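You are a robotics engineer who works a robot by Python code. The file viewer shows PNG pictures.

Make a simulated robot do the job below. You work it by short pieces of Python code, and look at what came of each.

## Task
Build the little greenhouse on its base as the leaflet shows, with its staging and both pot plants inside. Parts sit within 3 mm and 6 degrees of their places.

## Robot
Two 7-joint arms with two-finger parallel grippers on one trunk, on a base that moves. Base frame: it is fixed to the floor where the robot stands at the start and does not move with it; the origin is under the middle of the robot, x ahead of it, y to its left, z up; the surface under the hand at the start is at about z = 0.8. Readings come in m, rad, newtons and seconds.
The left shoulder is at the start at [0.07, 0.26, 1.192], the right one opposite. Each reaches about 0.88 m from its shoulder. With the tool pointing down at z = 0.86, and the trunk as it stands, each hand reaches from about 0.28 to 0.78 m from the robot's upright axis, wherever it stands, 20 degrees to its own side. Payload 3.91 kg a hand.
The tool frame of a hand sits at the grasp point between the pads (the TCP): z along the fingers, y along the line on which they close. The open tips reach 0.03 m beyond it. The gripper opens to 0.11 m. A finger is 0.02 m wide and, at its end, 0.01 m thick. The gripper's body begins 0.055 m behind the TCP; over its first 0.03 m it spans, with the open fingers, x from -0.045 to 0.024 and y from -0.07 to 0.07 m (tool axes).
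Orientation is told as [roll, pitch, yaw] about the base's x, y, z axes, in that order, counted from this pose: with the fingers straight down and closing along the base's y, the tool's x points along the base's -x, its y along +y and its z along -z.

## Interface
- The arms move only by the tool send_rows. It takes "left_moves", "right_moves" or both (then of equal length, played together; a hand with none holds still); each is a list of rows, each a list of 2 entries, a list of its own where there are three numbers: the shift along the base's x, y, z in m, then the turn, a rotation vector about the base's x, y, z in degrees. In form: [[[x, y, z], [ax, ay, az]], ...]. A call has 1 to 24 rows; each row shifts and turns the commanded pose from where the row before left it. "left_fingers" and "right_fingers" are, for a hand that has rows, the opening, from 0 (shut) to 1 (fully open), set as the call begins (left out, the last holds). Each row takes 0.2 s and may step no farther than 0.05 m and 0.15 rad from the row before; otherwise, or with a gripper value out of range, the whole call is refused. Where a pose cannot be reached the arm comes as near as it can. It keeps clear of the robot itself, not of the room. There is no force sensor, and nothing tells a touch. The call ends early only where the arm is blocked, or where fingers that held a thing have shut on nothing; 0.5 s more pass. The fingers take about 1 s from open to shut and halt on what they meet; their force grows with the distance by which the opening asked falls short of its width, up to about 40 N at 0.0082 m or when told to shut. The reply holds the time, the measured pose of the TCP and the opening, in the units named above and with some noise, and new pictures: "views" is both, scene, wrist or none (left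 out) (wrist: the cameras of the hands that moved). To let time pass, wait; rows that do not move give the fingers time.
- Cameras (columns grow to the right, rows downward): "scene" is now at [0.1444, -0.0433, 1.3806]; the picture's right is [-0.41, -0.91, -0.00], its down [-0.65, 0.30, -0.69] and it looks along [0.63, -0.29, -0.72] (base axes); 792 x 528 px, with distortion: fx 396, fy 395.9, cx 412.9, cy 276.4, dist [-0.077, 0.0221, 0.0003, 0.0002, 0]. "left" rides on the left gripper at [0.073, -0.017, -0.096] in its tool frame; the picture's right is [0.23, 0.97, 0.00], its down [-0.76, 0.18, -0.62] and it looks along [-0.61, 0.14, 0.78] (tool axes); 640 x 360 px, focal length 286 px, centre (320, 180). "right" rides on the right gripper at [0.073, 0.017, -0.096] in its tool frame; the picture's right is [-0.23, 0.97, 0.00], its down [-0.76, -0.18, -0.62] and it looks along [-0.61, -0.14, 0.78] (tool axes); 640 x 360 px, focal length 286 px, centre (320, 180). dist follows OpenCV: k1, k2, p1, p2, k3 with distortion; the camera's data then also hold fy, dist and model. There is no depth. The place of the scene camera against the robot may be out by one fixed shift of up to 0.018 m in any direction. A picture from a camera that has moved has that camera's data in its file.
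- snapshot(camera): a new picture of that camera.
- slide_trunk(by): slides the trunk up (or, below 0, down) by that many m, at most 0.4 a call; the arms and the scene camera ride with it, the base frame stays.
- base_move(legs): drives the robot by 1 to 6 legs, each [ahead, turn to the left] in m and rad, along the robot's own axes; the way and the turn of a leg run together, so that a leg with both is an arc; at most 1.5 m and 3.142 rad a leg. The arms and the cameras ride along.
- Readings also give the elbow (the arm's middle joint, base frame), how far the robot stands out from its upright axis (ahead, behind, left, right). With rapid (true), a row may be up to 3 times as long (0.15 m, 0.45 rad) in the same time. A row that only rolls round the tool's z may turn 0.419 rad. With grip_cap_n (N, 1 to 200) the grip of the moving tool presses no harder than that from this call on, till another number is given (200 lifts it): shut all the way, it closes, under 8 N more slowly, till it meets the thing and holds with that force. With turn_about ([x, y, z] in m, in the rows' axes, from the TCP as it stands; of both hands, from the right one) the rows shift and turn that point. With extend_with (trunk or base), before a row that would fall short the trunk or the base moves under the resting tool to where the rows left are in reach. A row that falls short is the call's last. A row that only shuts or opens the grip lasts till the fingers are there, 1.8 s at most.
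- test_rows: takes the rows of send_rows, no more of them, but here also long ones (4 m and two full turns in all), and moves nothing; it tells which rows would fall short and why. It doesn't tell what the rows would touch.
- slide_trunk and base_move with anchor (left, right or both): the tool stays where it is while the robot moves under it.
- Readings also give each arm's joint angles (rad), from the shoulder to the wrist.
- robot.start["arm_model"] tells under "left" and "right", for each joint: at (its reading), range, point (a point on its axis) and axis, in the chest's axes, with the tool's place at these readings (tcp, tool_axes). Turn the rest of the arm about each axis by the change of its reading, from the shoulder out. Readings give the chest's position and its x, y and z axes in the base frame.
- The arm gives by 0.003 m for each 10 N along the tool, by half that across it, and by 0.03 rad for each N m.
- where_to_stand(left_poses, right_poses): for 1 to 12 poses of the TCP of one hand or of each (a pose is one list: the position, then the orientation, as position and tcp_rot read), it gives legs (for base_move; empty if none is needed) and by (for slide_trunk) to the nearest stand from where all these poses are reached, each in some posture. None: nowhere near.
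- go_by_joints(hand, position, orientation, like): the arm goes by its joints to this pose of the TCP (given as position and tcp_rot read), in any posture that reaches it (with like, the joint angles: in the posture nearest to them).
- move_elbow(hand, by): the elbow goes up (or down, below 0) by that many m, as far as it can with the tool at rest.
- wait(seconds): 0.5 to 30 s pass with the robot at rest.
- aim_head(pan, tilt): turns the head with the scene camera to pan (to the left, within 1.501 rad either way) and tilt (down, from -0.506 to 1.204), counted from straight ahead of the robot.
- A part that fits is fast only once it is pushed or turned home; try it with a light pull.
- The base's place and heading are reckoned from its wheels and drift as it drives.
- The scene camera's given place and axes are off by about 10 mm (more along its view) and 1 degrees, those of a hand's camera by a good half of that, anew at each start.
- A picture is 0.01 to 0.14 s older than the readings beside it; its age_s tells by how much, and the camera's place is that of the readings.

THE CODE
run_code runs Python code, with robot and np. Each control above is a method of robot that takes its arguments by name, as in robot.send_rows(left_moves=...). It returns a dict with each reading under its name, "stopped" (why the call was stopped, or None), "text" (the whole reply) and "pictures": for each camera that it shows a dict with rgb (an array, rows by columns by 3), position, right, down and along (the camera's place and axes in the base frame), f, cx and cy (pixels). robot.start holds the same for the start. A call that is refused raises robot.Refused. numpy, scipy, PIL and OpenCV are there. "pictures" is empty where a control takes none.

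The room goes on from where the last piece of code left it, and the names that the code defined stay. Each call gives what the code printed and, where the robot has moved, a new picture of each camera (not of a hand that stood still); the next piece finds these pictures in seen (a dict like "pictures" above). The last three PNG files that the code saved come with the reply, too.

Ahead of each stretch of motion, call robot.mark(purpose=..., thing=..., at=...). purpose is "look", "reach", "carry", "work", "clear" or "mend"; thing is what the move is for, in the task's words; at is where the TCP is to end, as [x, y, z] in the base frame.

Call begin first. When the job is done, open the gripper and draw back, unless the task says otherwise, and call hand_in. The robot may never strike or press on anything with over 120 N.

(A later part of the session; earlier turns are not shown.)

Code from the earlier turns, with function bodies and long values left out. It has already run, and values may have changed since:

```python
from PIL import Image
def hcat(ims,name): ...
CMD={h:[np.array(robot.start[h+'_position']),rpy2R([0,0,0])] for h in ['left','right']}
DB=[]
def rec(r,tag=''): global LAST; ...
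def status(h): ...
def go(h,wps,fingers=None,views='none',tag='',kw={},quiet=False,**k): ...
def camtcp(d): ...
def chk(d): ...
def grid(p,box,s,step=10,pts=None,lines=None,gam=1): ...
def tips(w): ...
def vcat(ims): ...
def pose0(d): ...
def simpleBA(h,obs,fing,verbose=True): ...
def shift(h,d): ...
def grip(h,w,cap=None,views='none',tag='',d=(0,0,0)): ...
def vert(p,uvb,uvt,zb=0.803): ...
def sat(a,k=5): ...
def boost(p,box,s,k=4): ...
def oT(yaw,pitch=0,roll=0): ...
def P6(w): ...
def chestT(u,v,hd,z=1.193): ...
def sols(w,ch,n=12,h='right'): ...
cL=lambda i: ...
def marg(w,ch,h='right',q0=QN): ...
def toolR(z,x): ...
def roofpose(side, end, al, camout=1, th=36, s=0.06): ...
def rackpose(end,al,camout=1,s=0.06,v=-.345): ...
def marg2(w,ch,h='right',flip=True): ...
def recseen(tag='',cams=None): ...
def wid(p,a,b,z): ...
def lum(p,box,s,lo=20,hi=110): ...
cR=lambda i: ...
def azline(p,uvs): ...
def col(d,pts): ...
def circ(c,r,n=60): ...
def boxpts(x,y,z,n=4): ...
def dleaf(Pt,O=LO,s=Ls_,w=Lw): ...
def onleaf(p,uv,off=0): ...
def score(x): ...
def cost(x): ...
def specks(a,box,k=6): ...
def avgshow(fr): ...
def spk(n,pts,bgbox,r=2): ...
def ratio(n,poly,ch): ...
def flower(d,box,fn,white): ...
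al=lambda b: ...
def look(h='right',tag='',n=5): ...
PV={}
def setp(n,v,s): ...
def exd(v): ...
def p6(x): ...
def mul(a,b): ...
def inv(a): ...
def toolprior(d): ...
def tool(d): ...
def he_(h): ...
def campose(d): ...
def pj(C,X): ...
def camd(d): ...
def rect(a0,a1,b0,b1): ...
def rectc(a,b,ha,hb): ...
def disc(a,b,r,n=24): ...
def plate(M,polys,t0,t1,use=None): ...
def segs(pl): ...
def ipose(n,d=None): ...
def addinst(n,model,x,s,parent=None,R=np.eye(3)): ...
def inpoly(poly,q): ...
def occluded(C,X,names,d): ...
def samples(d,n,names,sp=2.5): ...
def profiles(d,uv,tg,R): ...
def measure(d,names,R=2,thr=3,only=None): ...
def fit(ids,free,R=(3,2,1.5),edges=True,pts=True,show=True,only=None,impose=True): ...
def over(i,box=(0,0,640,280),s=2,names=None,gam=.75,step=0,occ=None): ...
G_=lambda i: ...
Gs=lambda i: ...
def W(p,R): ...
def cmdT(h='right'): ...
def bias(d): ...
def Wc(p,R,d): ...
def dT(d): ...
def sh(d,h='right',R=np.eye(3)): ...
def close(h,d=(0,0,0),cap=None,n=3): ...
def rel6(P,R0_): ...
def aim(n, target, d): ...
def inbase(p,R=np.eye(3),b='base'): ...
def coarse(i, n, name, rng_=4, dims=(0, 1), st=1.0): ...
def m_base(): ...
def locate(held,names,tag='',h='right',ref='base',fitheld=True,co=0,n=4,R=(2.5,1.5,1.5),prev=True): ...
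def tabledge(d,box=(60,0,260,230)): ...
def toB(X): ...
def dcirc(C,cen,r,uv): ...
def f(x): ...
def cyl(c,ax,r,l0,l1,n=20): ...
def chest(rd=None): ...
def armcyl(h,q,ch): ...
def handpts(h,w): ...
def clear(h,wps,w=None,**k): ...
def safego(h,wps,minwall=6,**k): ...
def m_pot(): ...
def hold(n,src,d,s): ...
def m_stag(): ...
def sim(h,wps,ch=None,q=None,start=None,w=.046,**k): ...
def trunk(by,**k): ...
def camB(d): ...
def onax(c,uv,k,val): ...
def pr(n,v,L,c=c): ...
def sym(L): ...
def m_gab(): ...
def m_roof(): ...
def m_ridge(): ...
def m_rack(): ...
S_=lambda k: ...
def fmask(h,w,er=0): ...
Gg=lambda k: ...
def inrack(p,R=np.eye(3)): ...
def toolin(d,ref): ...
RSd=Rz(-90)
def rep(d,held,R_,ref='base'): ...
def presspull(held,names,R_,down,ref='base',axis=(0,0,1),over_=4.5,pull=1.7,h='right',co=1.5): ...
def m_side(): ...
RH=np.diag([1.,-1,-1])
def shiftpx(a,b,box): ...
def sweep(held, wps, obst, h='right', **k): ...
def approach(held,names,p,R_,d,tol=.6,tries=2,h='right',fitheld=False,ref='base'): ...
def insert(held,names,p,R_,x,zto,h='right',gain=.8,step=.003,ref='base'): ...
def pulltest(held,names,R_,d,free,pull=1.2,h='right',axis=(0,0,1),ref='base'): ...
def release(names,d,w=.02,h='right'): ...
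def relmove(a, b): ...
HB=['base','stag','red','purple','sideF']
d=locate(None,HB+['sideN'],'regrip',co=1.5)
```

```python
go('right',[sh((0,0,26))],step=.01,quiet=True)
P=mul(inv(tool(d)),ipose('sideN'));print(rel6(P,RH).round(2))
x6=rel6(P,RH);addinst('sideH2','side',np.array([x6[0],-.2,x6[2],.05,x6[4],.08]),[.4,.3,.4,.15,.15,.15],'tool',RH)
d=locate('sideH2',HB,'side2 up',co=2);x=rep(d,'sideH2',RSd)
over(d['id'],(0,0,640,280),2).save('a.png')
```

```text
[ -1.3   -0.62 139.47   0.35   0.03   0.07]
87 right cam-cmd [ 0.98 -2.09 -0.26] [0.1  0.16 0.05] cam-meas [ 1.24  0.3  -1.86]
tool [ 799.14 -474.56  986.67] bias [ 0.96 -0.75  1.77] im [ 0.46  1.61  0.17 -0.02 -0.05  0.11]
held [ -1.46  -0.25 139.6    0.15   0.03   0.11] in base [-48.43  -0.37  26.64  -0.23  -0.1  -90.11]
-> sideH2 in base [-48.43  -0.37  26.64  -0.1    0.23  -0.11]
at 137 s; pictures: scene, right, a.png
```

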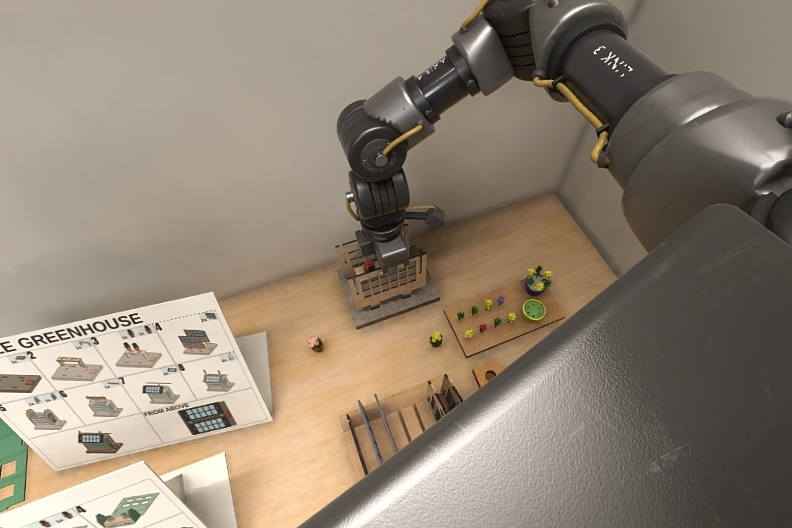

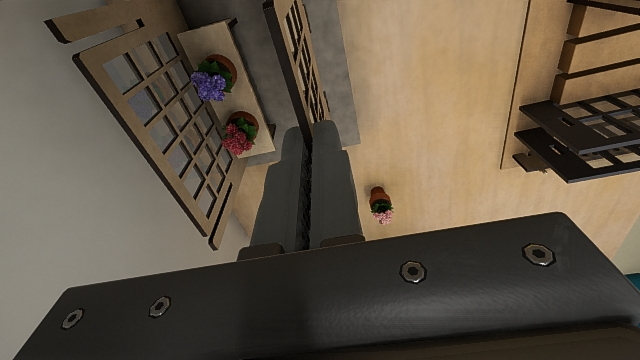

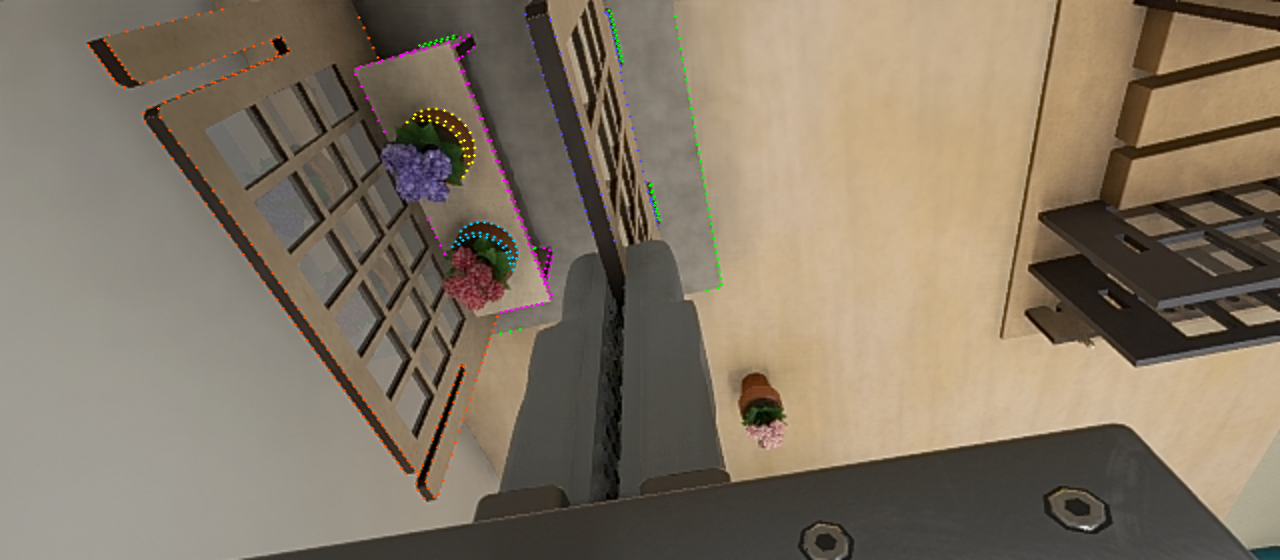

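```python
robot.mark(purpose='work',thing='side wall',at=[float(x) for x in CMD['right'][0]-[0,0,.027]])
d,x=approach('sideH2',HB,np.array([-48,0,13.5]),RSd,d,tol=.7)
d,x=insert('sideH2',HB,[-48,0],RSd,x,7)
```

```text
88 right cam-cmd [ 0.92 -0.56  0.68] [ 0.23 -0.2   0.43] cam-meas [ 1.32  2.2  -0.87]
tool [ 799.69 -474.52  973.09] bias [ 1.62 -0.85  1.34] im [ 1.14  1.9  -0.21 -0.05 -0.04  0.14]
held [ -1.46  -0.25 139.6    0.15   0.03   0.11] in base [-46.45   0.3   13.08   0.37   0.15 -89.63]
-> sideH2 in base [-46.45   0.3   13.08   0.15  -0.37   0.37]
89 right cam-cmd [ 0.6  -1.42 -0.3 ] [0.07 0.04 0.31] cam-meas [-0.01 -0.86 -0.62]
tool [ 798.99 -473.62  972.88] bias [ 1.58 -0.05  0.71] im [ 0.84  0.3   0.38 -0.03 -0.05  0.05]
held [ -1.46  -0.25 139.6    0.15   0.03   0.11] in base [-48.85   0.34  12.86  -0.32  -0.19 -90.14]
-> sideH2 in base [-48.85   0.34  12.86  -0.19   0.32  -0.14]
90 right cam-cmd [-0.12 -1.07  0.12] [ 0.4  -0.11  0.21] cam-meas [-0.38 -1.2  -2.16]
tool [ 799.82 -474.5   967.81] bias [ 1.74 -0.63  1.49] im [ 1.54 -0.83 -0.79 -0.1  -0.04  0.08]
held [ -1.46  -0.25 139.6    0.15   0.03   0.11] in base [-47.77   0.16   7.79  -0.23   0.09 -90.13]
-> sideH2 in base [-47.77   0.16   7.79   0.09   0.23  -0.13]
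at 140 s; pictures: scene, right
```

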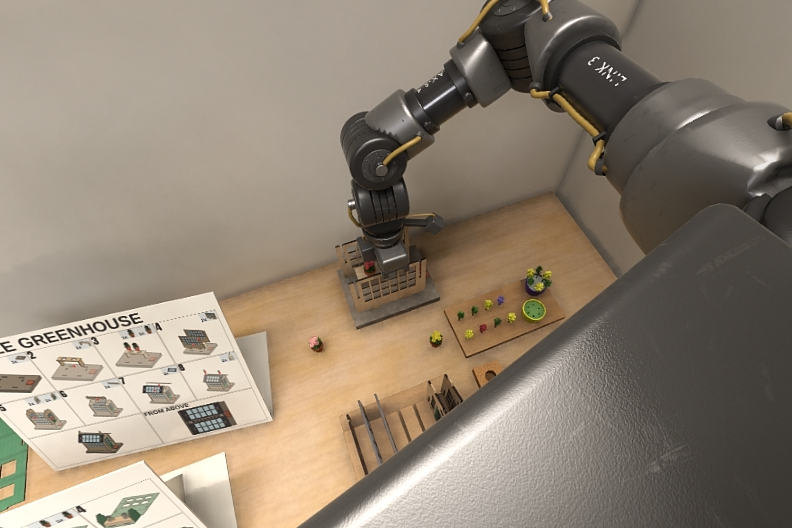

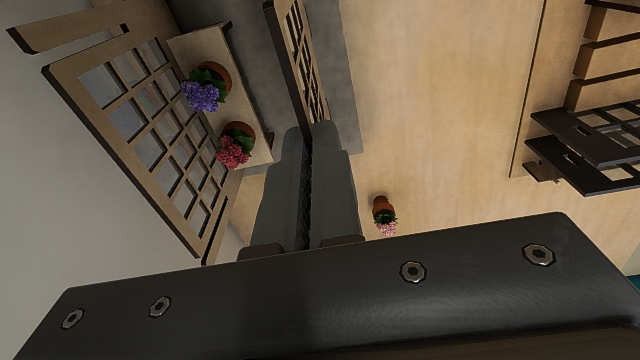

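```python
go('right',[sh((0,0,-14.5))],step=.004,quiet=True)
dp=locate('sideH2',HB,'side2 press',co=2,fitheld=False,prev=False);rep(dp,'sideH2',RSd)
d2,m=pulltest('sideH2',HB,RSd,dp,free=.9,pull=1.0);rep(d2,'sideH2',RSd)
```

```text
91 right cam-cmd [-0.06 -1.2   6.49] [ 0.1  -0.23  0.16] cam-meas [-0.91 -0.43 -2.9 ]
tool [ 798.94 -473.94  959.93] bias [ 0.87 -0.07  8.12] im [-0.19  0.39 -1.27 -0.04 -0.02  0.09]
held [ -1.46  -0.25 139.6    0.15   0.03   0.11] in base [-48.18   0.23  -0.09  -0.03  -0.11 -90.15]
-> sideH2 in base [-48.18   0.23  -0.09  -0.11   0.03  -0.15]
92 right cam-cmd [ 0.12 -1.18 -0.39] [ 0.18 -0.04  0.16] cam-meas [ 1.26 -0.11 -1.65]
tool [ 799.36 -474.13  961.82] bias [ 1.28 -0.26  1.79] im [ 2.03  1.12  0.52 -0.01 -0.04  0.09]
held [ -1.46  -0.25 139.6    0.15   0.03   0.11] in base [-48.24   0.19   1.8   -0.23  -0.05 -90.14]
moved under pull 1.89
-> sideH2 in base [-48.24   0.19   1.8   -0.05   0.23  -0.14]
at 142 s; pictures: scene, right
```

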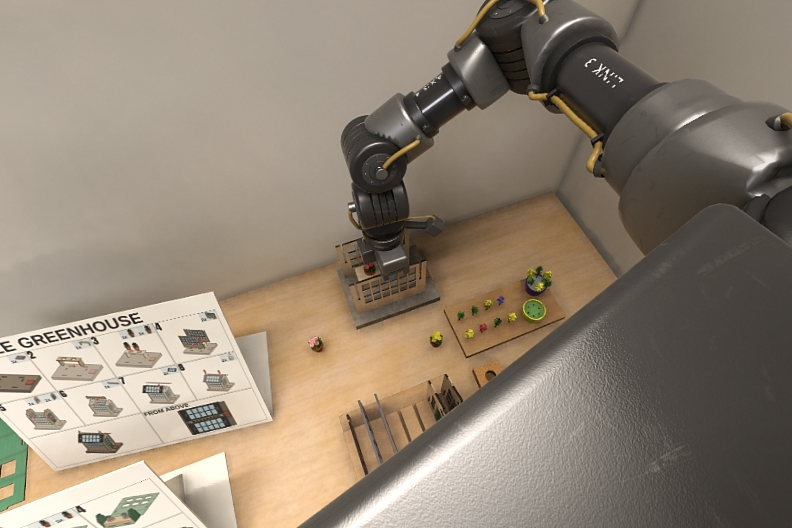

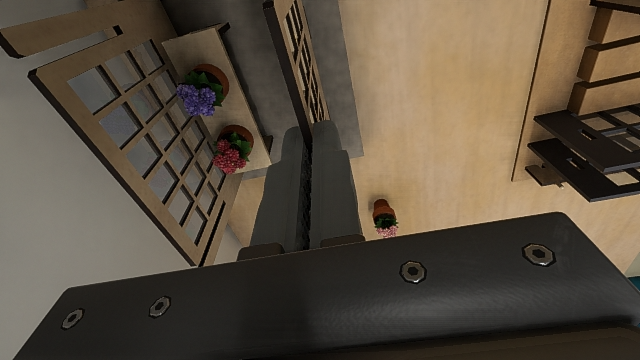

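```python
Image.fromarray(DB[48]['rgb']).resize((1920,1080),Image.LANCZOS).save('a.png')
grid(DB[25],(0,0,640,360),3,0,gam=.8).save('b.png')
grid(DB[63],(0,0,640,360),3,0,gam=.7).save('c.png')
```

```text
at 142 s; pictures: a.png, b.png, c.png
```

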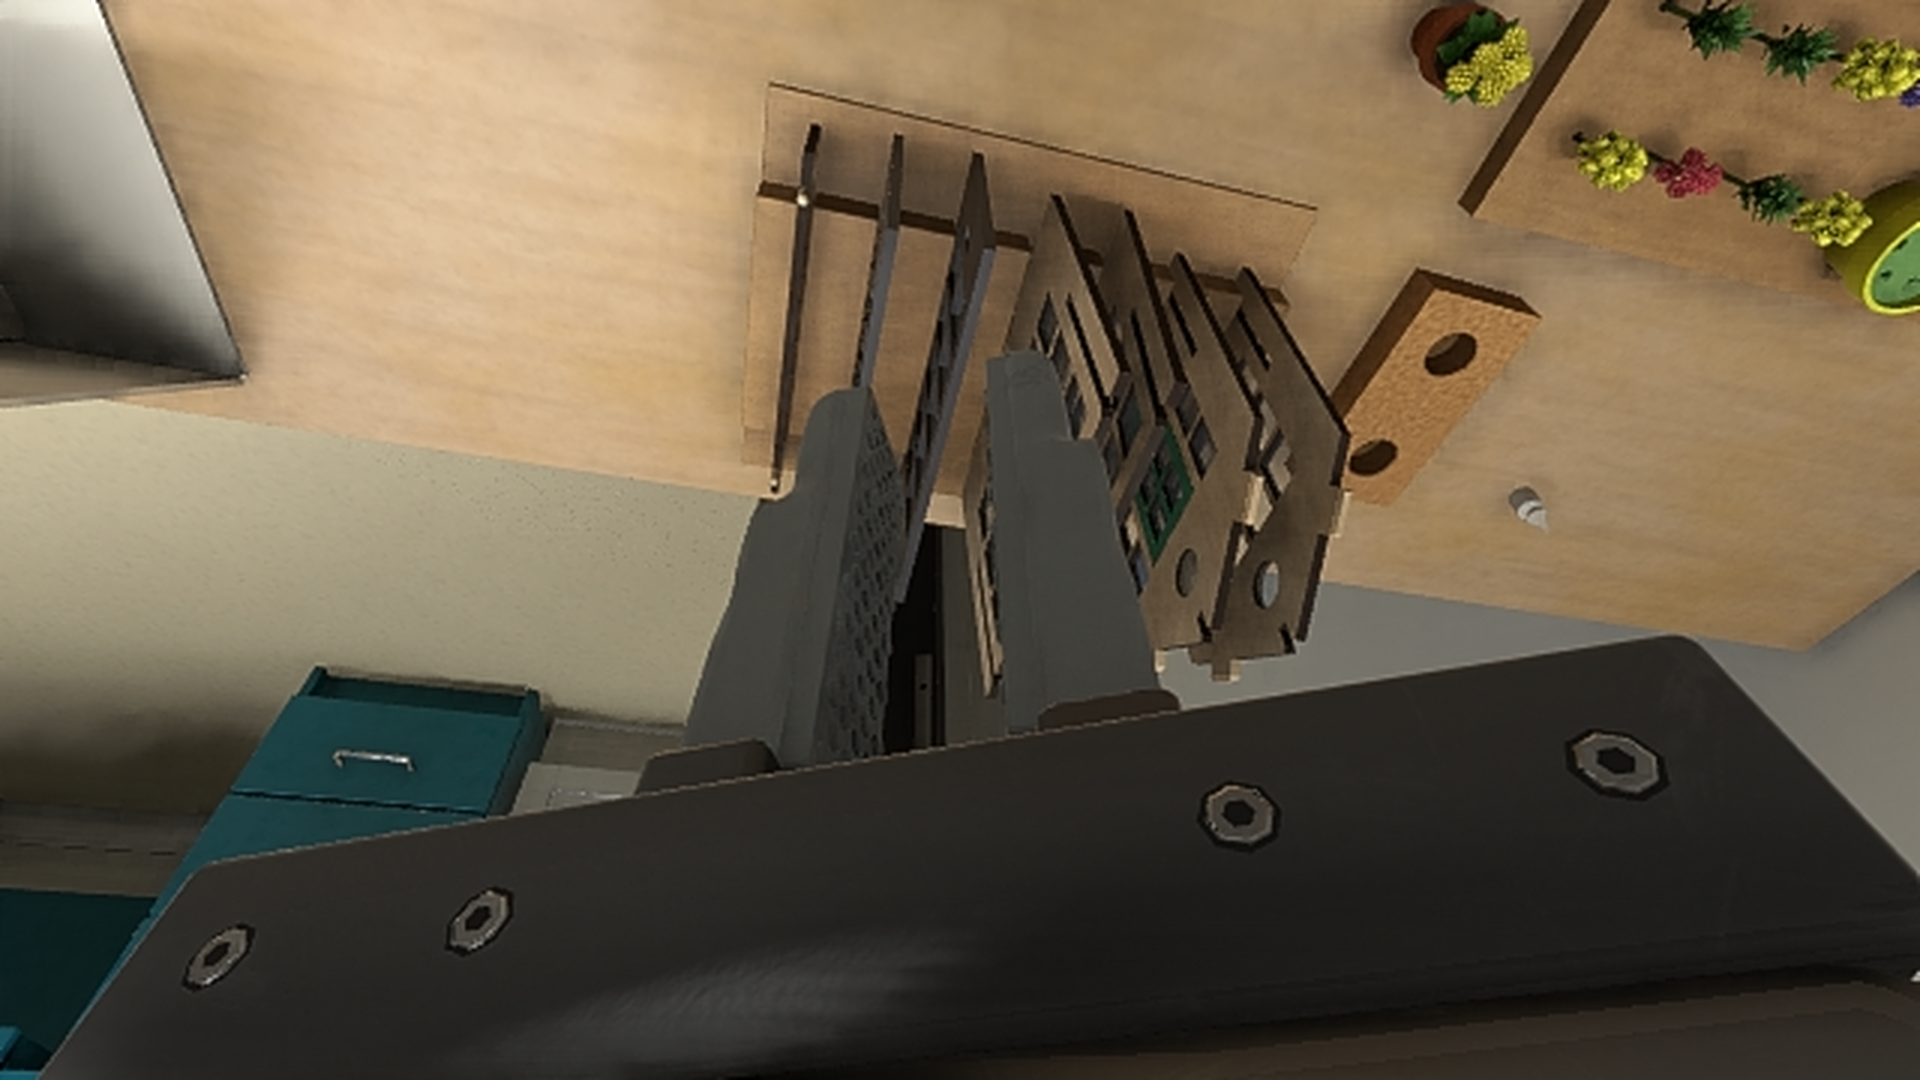

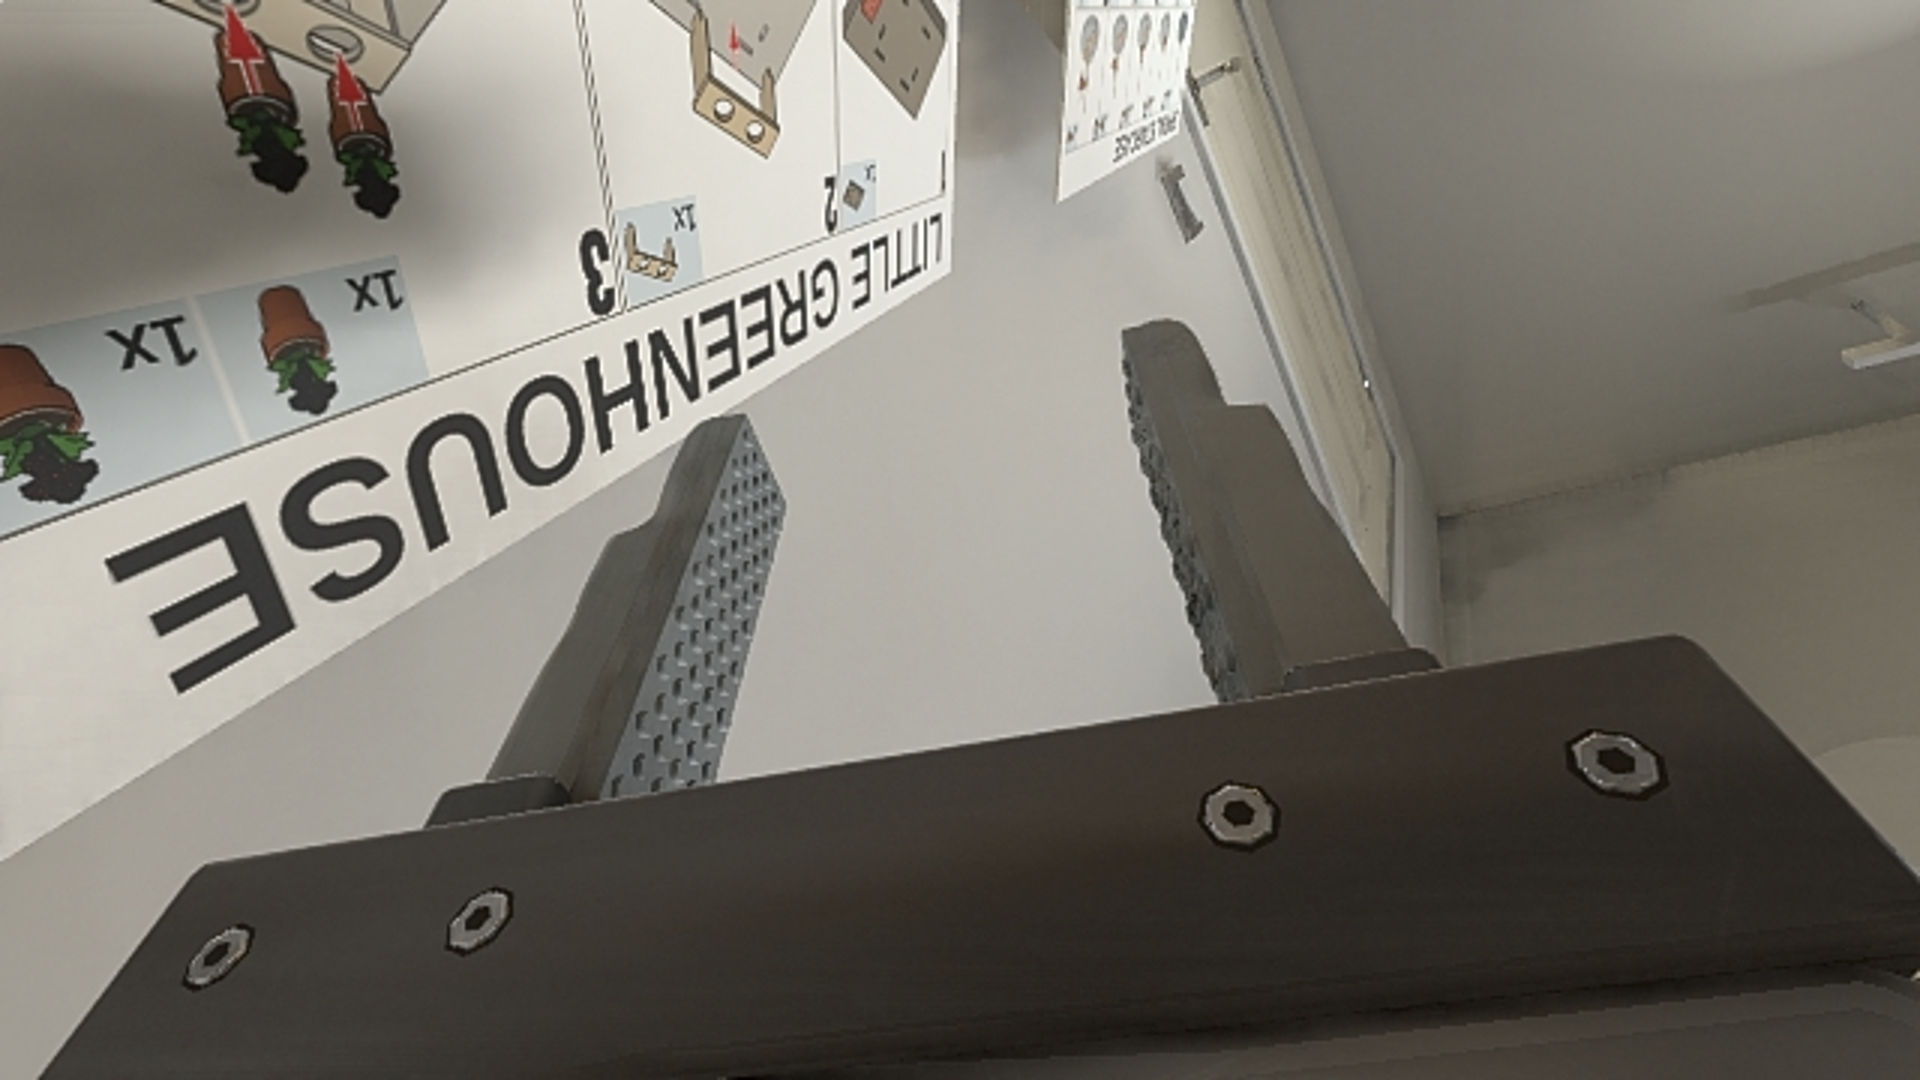

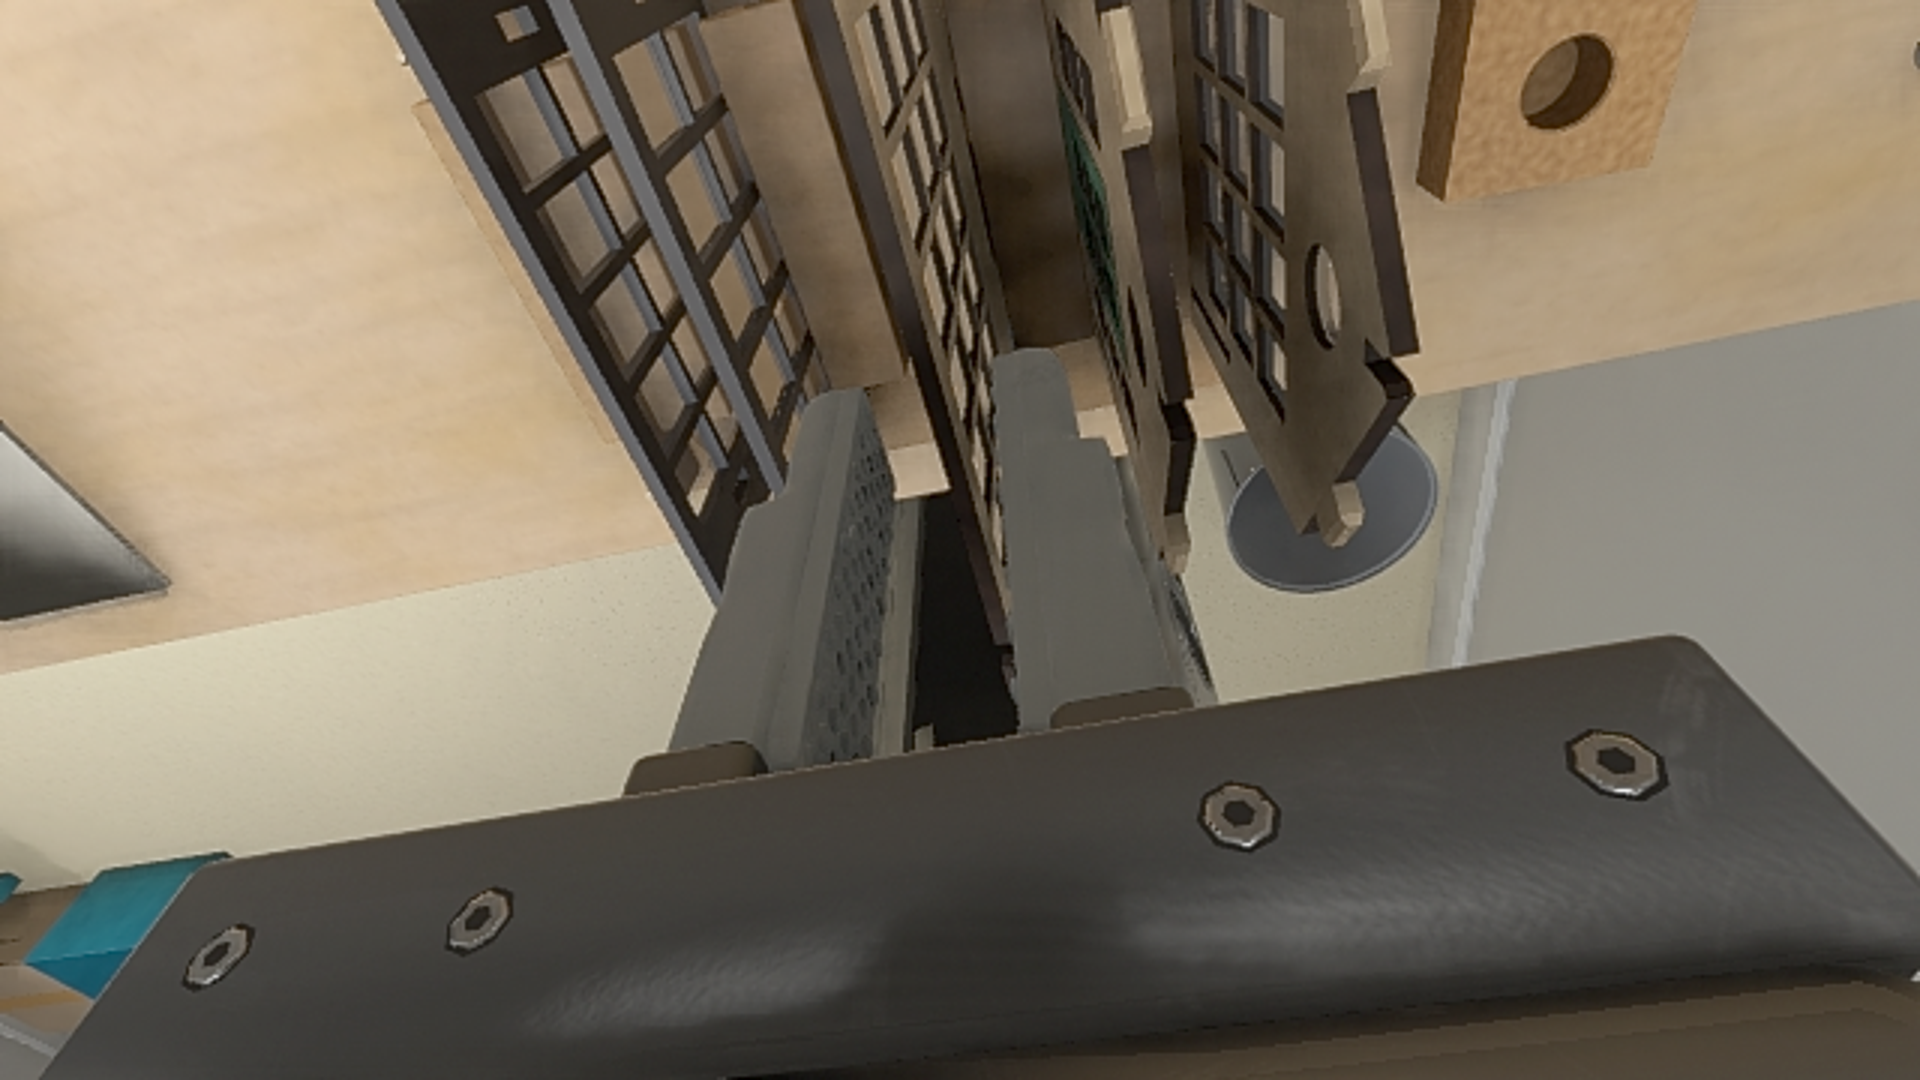

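```python
robot.mark(purpose='work',thing='side wall',at=[float(x) for x in CMD['right'][0]-[0,0,.002]])
p_,R_=aim('sideH2',inbase([-48,0,13.5],RSd),d2)
go('right',[(p_+[0,0,.012],R_),(p_,R_)],step=.008,blend=.0005,quiet=True)
d=locate('sideH2',HB,'mouth',co=2,fitheld=False);x=rep(d,'sideH2',RSd)
if np.abs(x[:2]-[-48,0]).max()>.8: d,x=approach('sideH2',HB,np.array([-48,0,13.]),RSd,d,tol=.8,tries=1)
d,x=insert('sideH2',HB,[-48,0],RSd,x,6)
```

```text
93 right cam-cmd [ 0.98 -1.05  0.33] [-0.19 -0.15  0.04] cam-meas [ 0.92 -0.36 -1.44]
tool [ 799.05 -473.75  972.97] bias [1.31 0.42 1.23] im [ 1.03  1.06 -0.53 -0.01  0.03  0.05]
held [ -1.46  -0.25 139.6    0.15   0.03   0.11] in base [-47.72  -0.04  12.94   0.11  -0.29 -90.18]
-> sideH2 in base [-47.72  -0.04  12.94  -0.29  -0.11  -0.18]
94 right cam-cmd [-0.1  -2.03  0.59] [ 0.19 -0.16  0.17] cam-meas [ 1.35 -1.23 -1.72]
tool [ 798.87 -474.38  966.82] bias [ 1.34 -0.25  2.03] im [ 2.46  0.95 -0.28 -0.03 -0.07  0.04]
held [ -1.46  -0.25 139.6    0.15   0.03   0.11] in base [-47.81   0.14   6.8    0.15   0.04 -89.82]
-> sideH2 in base [-47.81   0.14   6.8    0.04  -0.15   0.18]
at 146 s; pictures: scene, right
```

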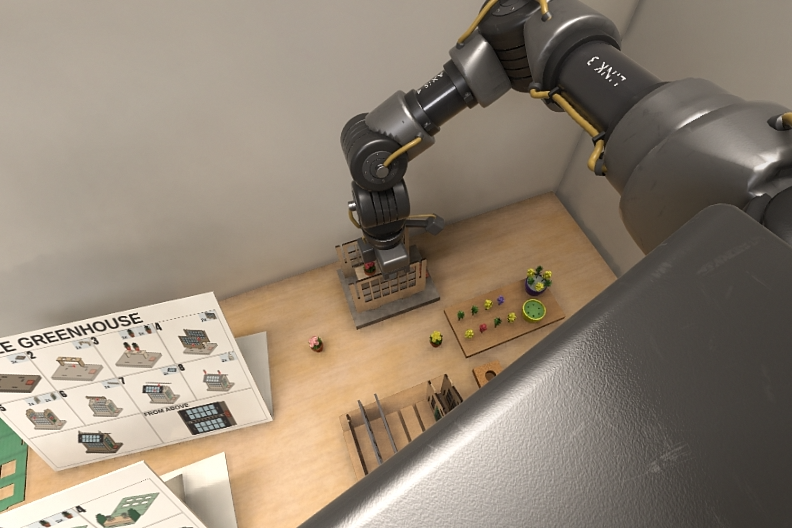

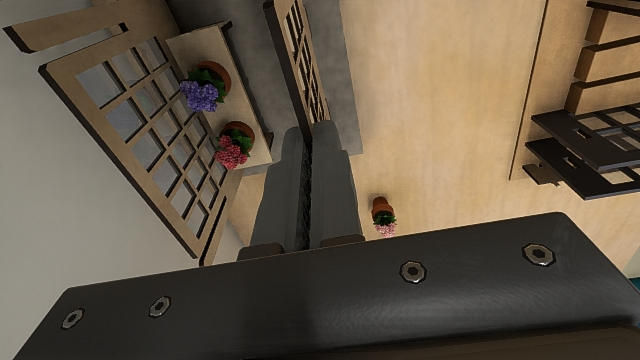

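```python
def rowsT(h,ds,**kw):
    r=robot.send_rows(**{h+'_moves':[[dT(v).tolist(),[0,0,0]] for v in ds],**kw});CMD[h][0]=CMD[h][0]+dT(np.sum(ds,0));rec(r)
    if r['stopped']:print('STOPPED',r['stopped'])
    status(h);return r
rowsT('right',[(0,0,-3),(0,0,-2.5),(0,0,-1.5),(0,0,-1.2),(0,0,-1.1),(0,0,-1.0),(0,0,0),(0,0,0)])
dp=locate('sideH2',HB,'side2 press',co=2,fitheld=False,prev=False);rep(dp,'sideH2',RSd)
```

```text
right pos [ 0.6085 -0.6985  0.9604] rpy [-0.1  0.1 70.4] open 0.0028 err mm [-1.   1.   5.9] deg [-0.02 -0.19  0.25] t 147.3
95 right cam-cmd [ 0.32 -1.95  4.39] [-0.01 -0.33  0.33] cam-meas [ 1.36 -2.95 -1.51]
tool [ 798.49 -473.96  959.92] bias [0.96 0.17 5.43] im [ 2.26 -0.46 -0.48 -0.03 -0.04  0.02]
held [ -1.46  -0.25 139.6    0.15   0.03   0.11] in base [-47.86   0.18  -0.1    0.29  -0.11 -89.79]
-> sideH2 in base [-47.86   0.18  -0.1   -0.11  -0.29   0.21]
at 147 s; pictures: scene, right
```

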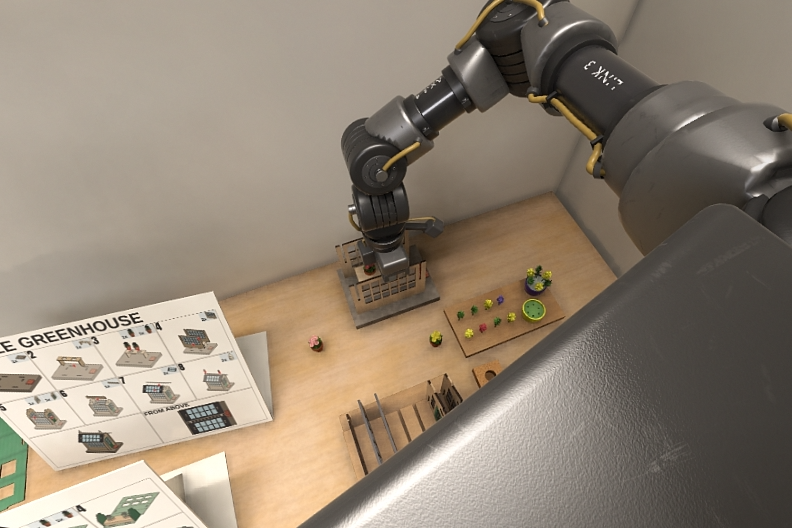

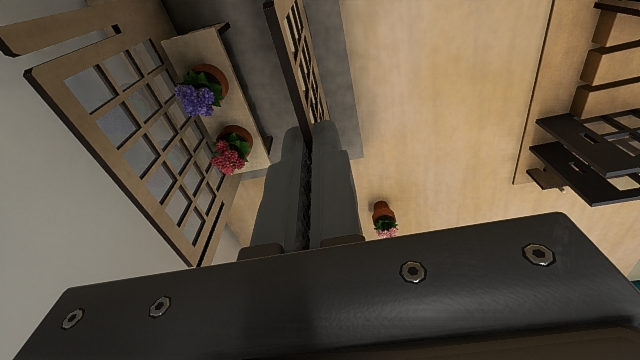

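```python
rowsT('right',[(0,0,1),(0,0,2),(0,0,2.5),(0,0,2.5)],grip_cap_n=1.5)
d2=locate(None,HB,'slip pull',co=2,prev=False);print(toolin(d2,'base'),toolin(dp,'base'))
hcat([grid(x_,(240,0,380,180),5,10,gam=.6) for x_ in (dp,d2)],'a.png')
```

```text
right pos [ 0.6095 -0.7005  0.9647] rpy [ 0.   0.  70.3] open 0.0036 err mm [-0.  -1.   2.2] deg [ 0.1  -0.18  0.13] t 148.6
96 right cam-cmd [ 0.99 -2.39 -0.92] [ 0.1  -0.15  0.16] cam-meas [ 1.03 -1.39 -3.13]
tool [ 799.23 -475.33  963.52] bias [ 1.71 -1.2   1.03] im [ 1.44 -0.24 -1.18 -0.1  -0.07  0.1 ]
(array([-47.65,  -2.44, 143.1 ]), array([-0.04,  0.07, 90.26])) (array([-48.44,  -1.09, 139.5 ]), array([-0.14,  0.08, 90.32]))
at 149 s; pictures: scene, right, a.png
```

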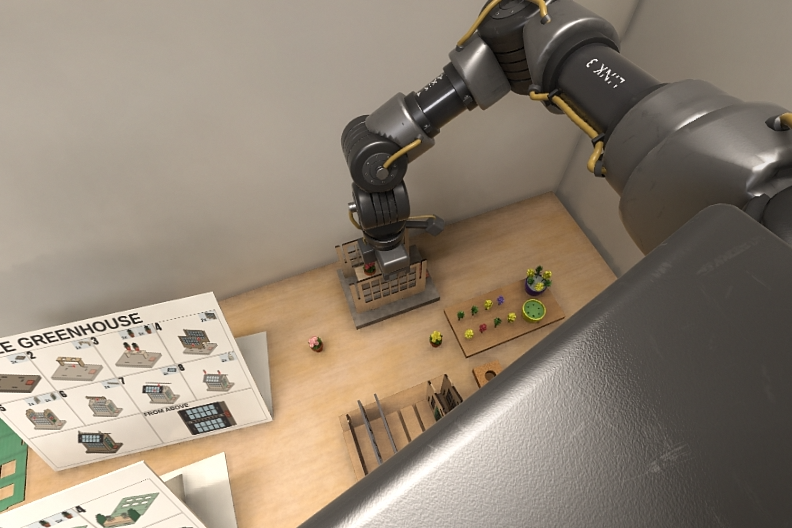

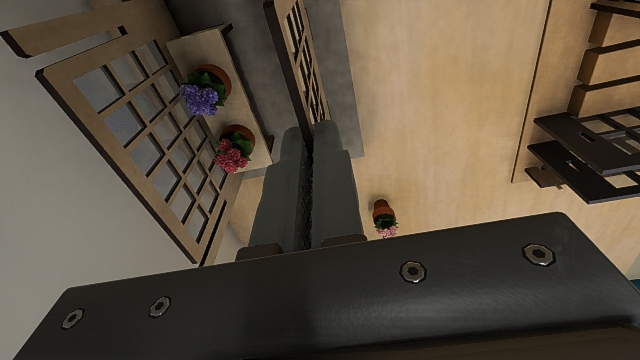

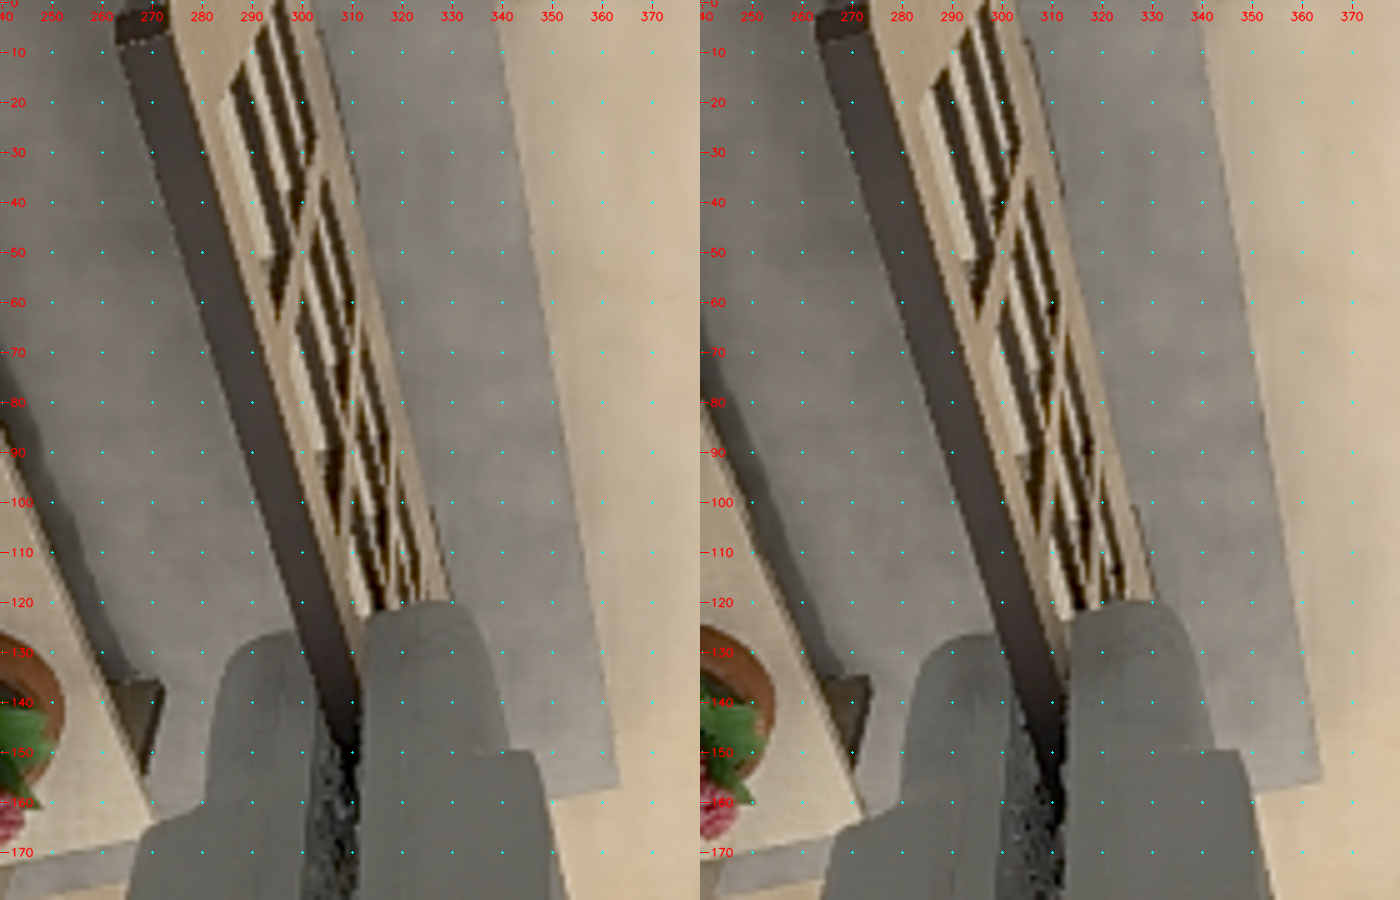

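```python
rowsT('right',[(-.2,.4,-2),(-.2,.3,-3),(0,0,-4),(0,0,-4),(0,0,-4.5),(0,0,0)],grip_cap_n=40)
dp=locate(None,HB,'side2 press hard',co=2,prev=False);print(toolin(dp,'base'))
```

```text
right pos [ 0.6075 -0.6985  0.9577] rpy [-0.3  0.1 70.3] open 0.003 err mm [-1.9  0.2 12.7] deg [-0.12 -0.46  0.13] t 150.1
97 right cam-cmd [-0.7  -0.67 11.12] [-0.13 -0.41  0.15] cam-meas [ 1.19 -0.88 -1.59]
tool [ 798.14 -473.15  957.72] bias [ 1.01  0.27 12.73] im [ 2.87  0.66  0.02 -0.05 -0.07  0.07]
(array([-48.81,  -0.3 , 137.3 ]), array([-0.36,  0.14, 90.23]))
at 150 s; pictures: scene, right, left
```

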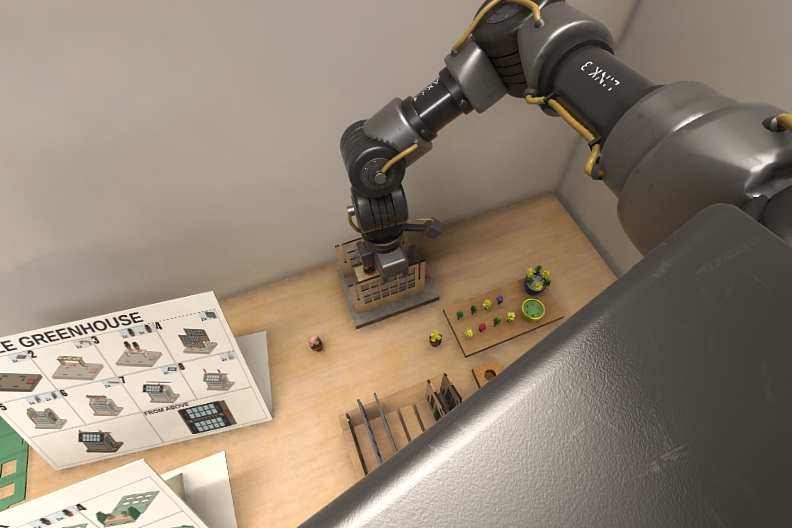

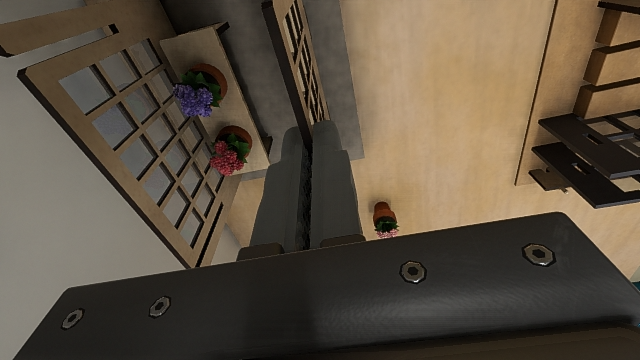

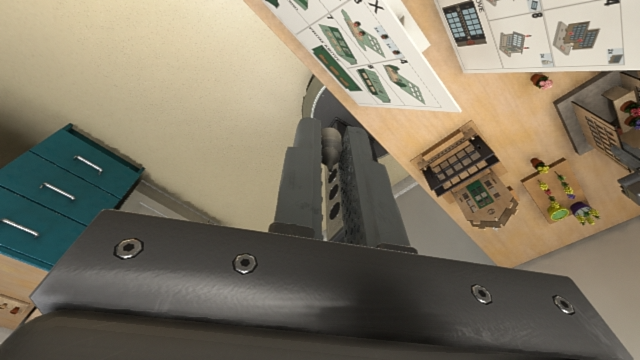

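```python
hcat([grid(DB[k],(250,0,345,170),6,10,gam=.6) for k in (95,96,97)],'a.png')
```

```text
at 150 s; pictures: a.png
```

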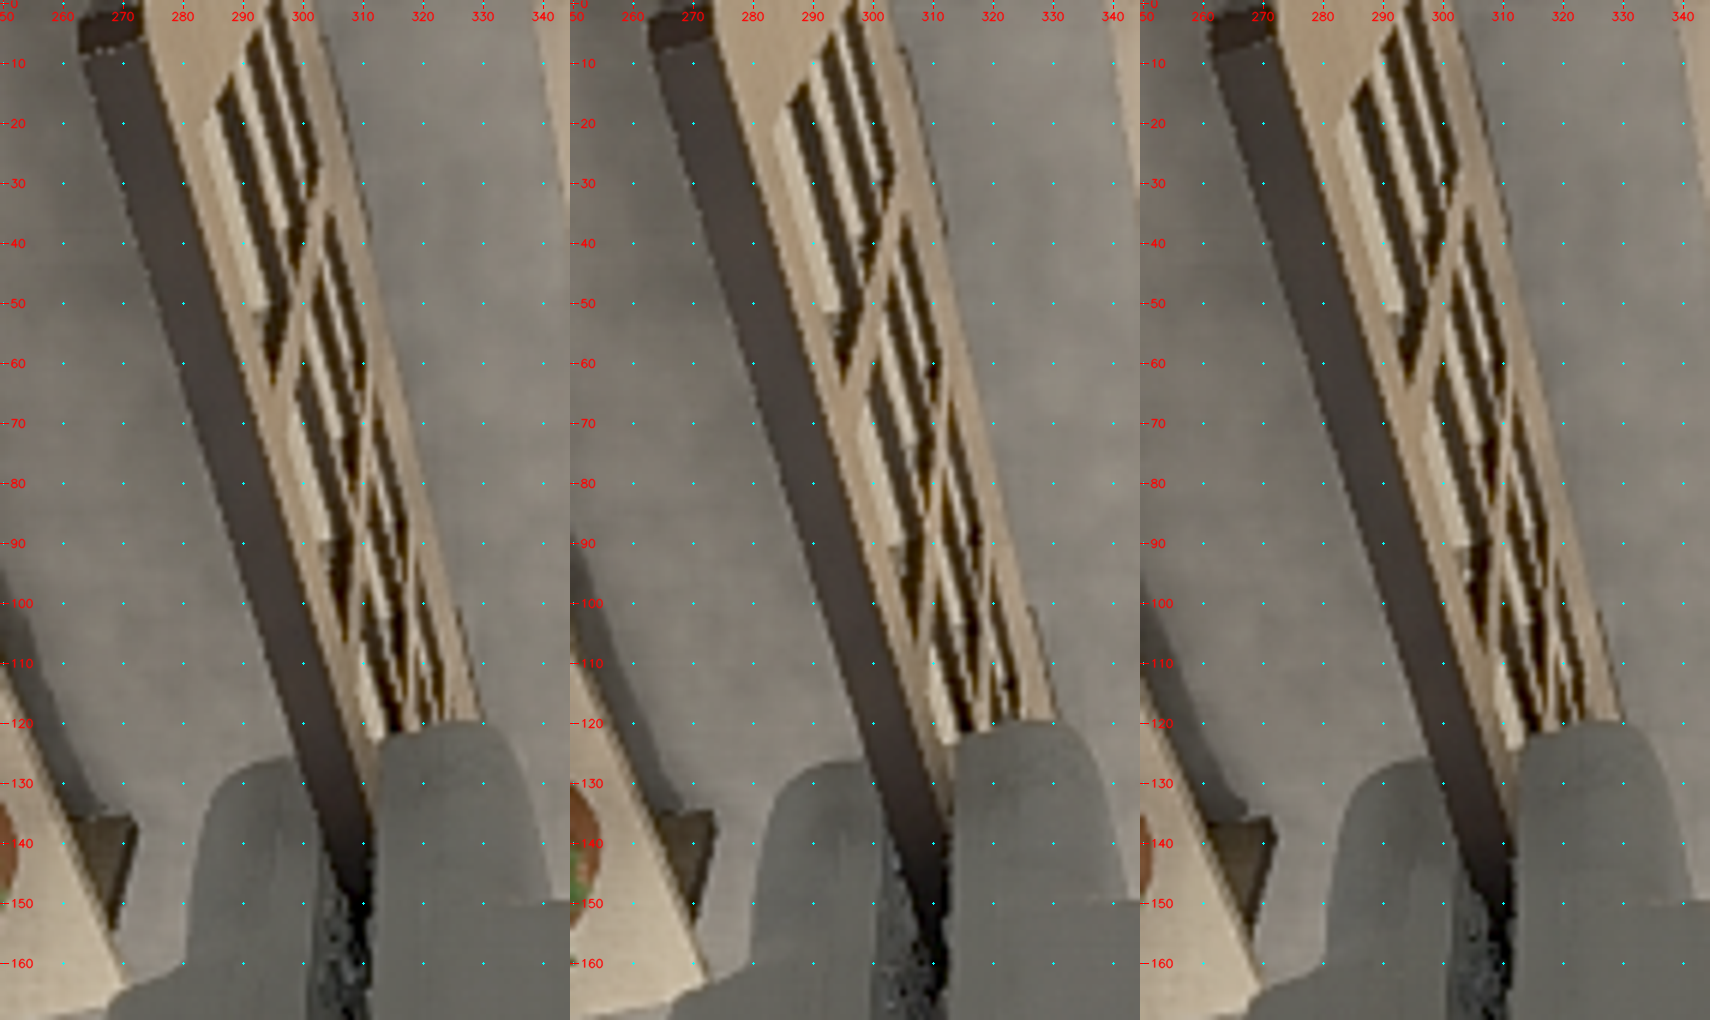

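```python
rowsT('right',[(0,0,5),(0,0,5)])
rowsT('right',[(0,0,1),(0,0,2),(0,0,2.5)],grip_cap_n=1.5)
d2=locate(None,HB,'slip pull',co=2,prev=False);print(toolin(d2,'base'),toolin(dp,'base'))
for b in [(262,8,290,30),(285,40,305,65),(297,80,315,110)]: print(shiftpx(dp,d2,b))
hcat([grid(x_,(250,0,345,170),6,10,gam=.6) for x_ in (dp,d2)],'a.png')
```

```text
right pos [ 0.6103 -0.7003  0.9577] rpy [ 0.   0.1 70.4] open 0.0026 err mm [ 0.9 -1.6  2.7] deg [-0.   -0.14  0.19] t 150.8
right pos [ 0.6093 -0.7001  0.9611] rpy [ 0.   0.1 70.4] open 0.0036 err mm [-0.1 -1.4  0.6] deg [-0.   -0.14  0.19] t 151.7
98 right cam-cmd [-0.45 -1.07  1.89] [-0.07 -0.15  0.16] cam-meas [-0.37  0.32  1.29]
tool [ 798.68 -473.93  962.02] bias [ 1.55 -0.5   1.52] im [ 1.2   0.84  0.92 -0.   -0.03 -0.01]
(array([-48.25,  -1.06, 141.6 ]), array([-0.02,  0.11, 90.18])) (array([-48.81,  -0.3 , 137.3 ]), array([-0.36,  0.14, 90.23]))
(0.0, 0.125, 0.99)
(0.0, 0.25, 0.98)
(-0.125, 0.25, 0.98)
at 152 s; pictures: scene, right, left, a.png
```

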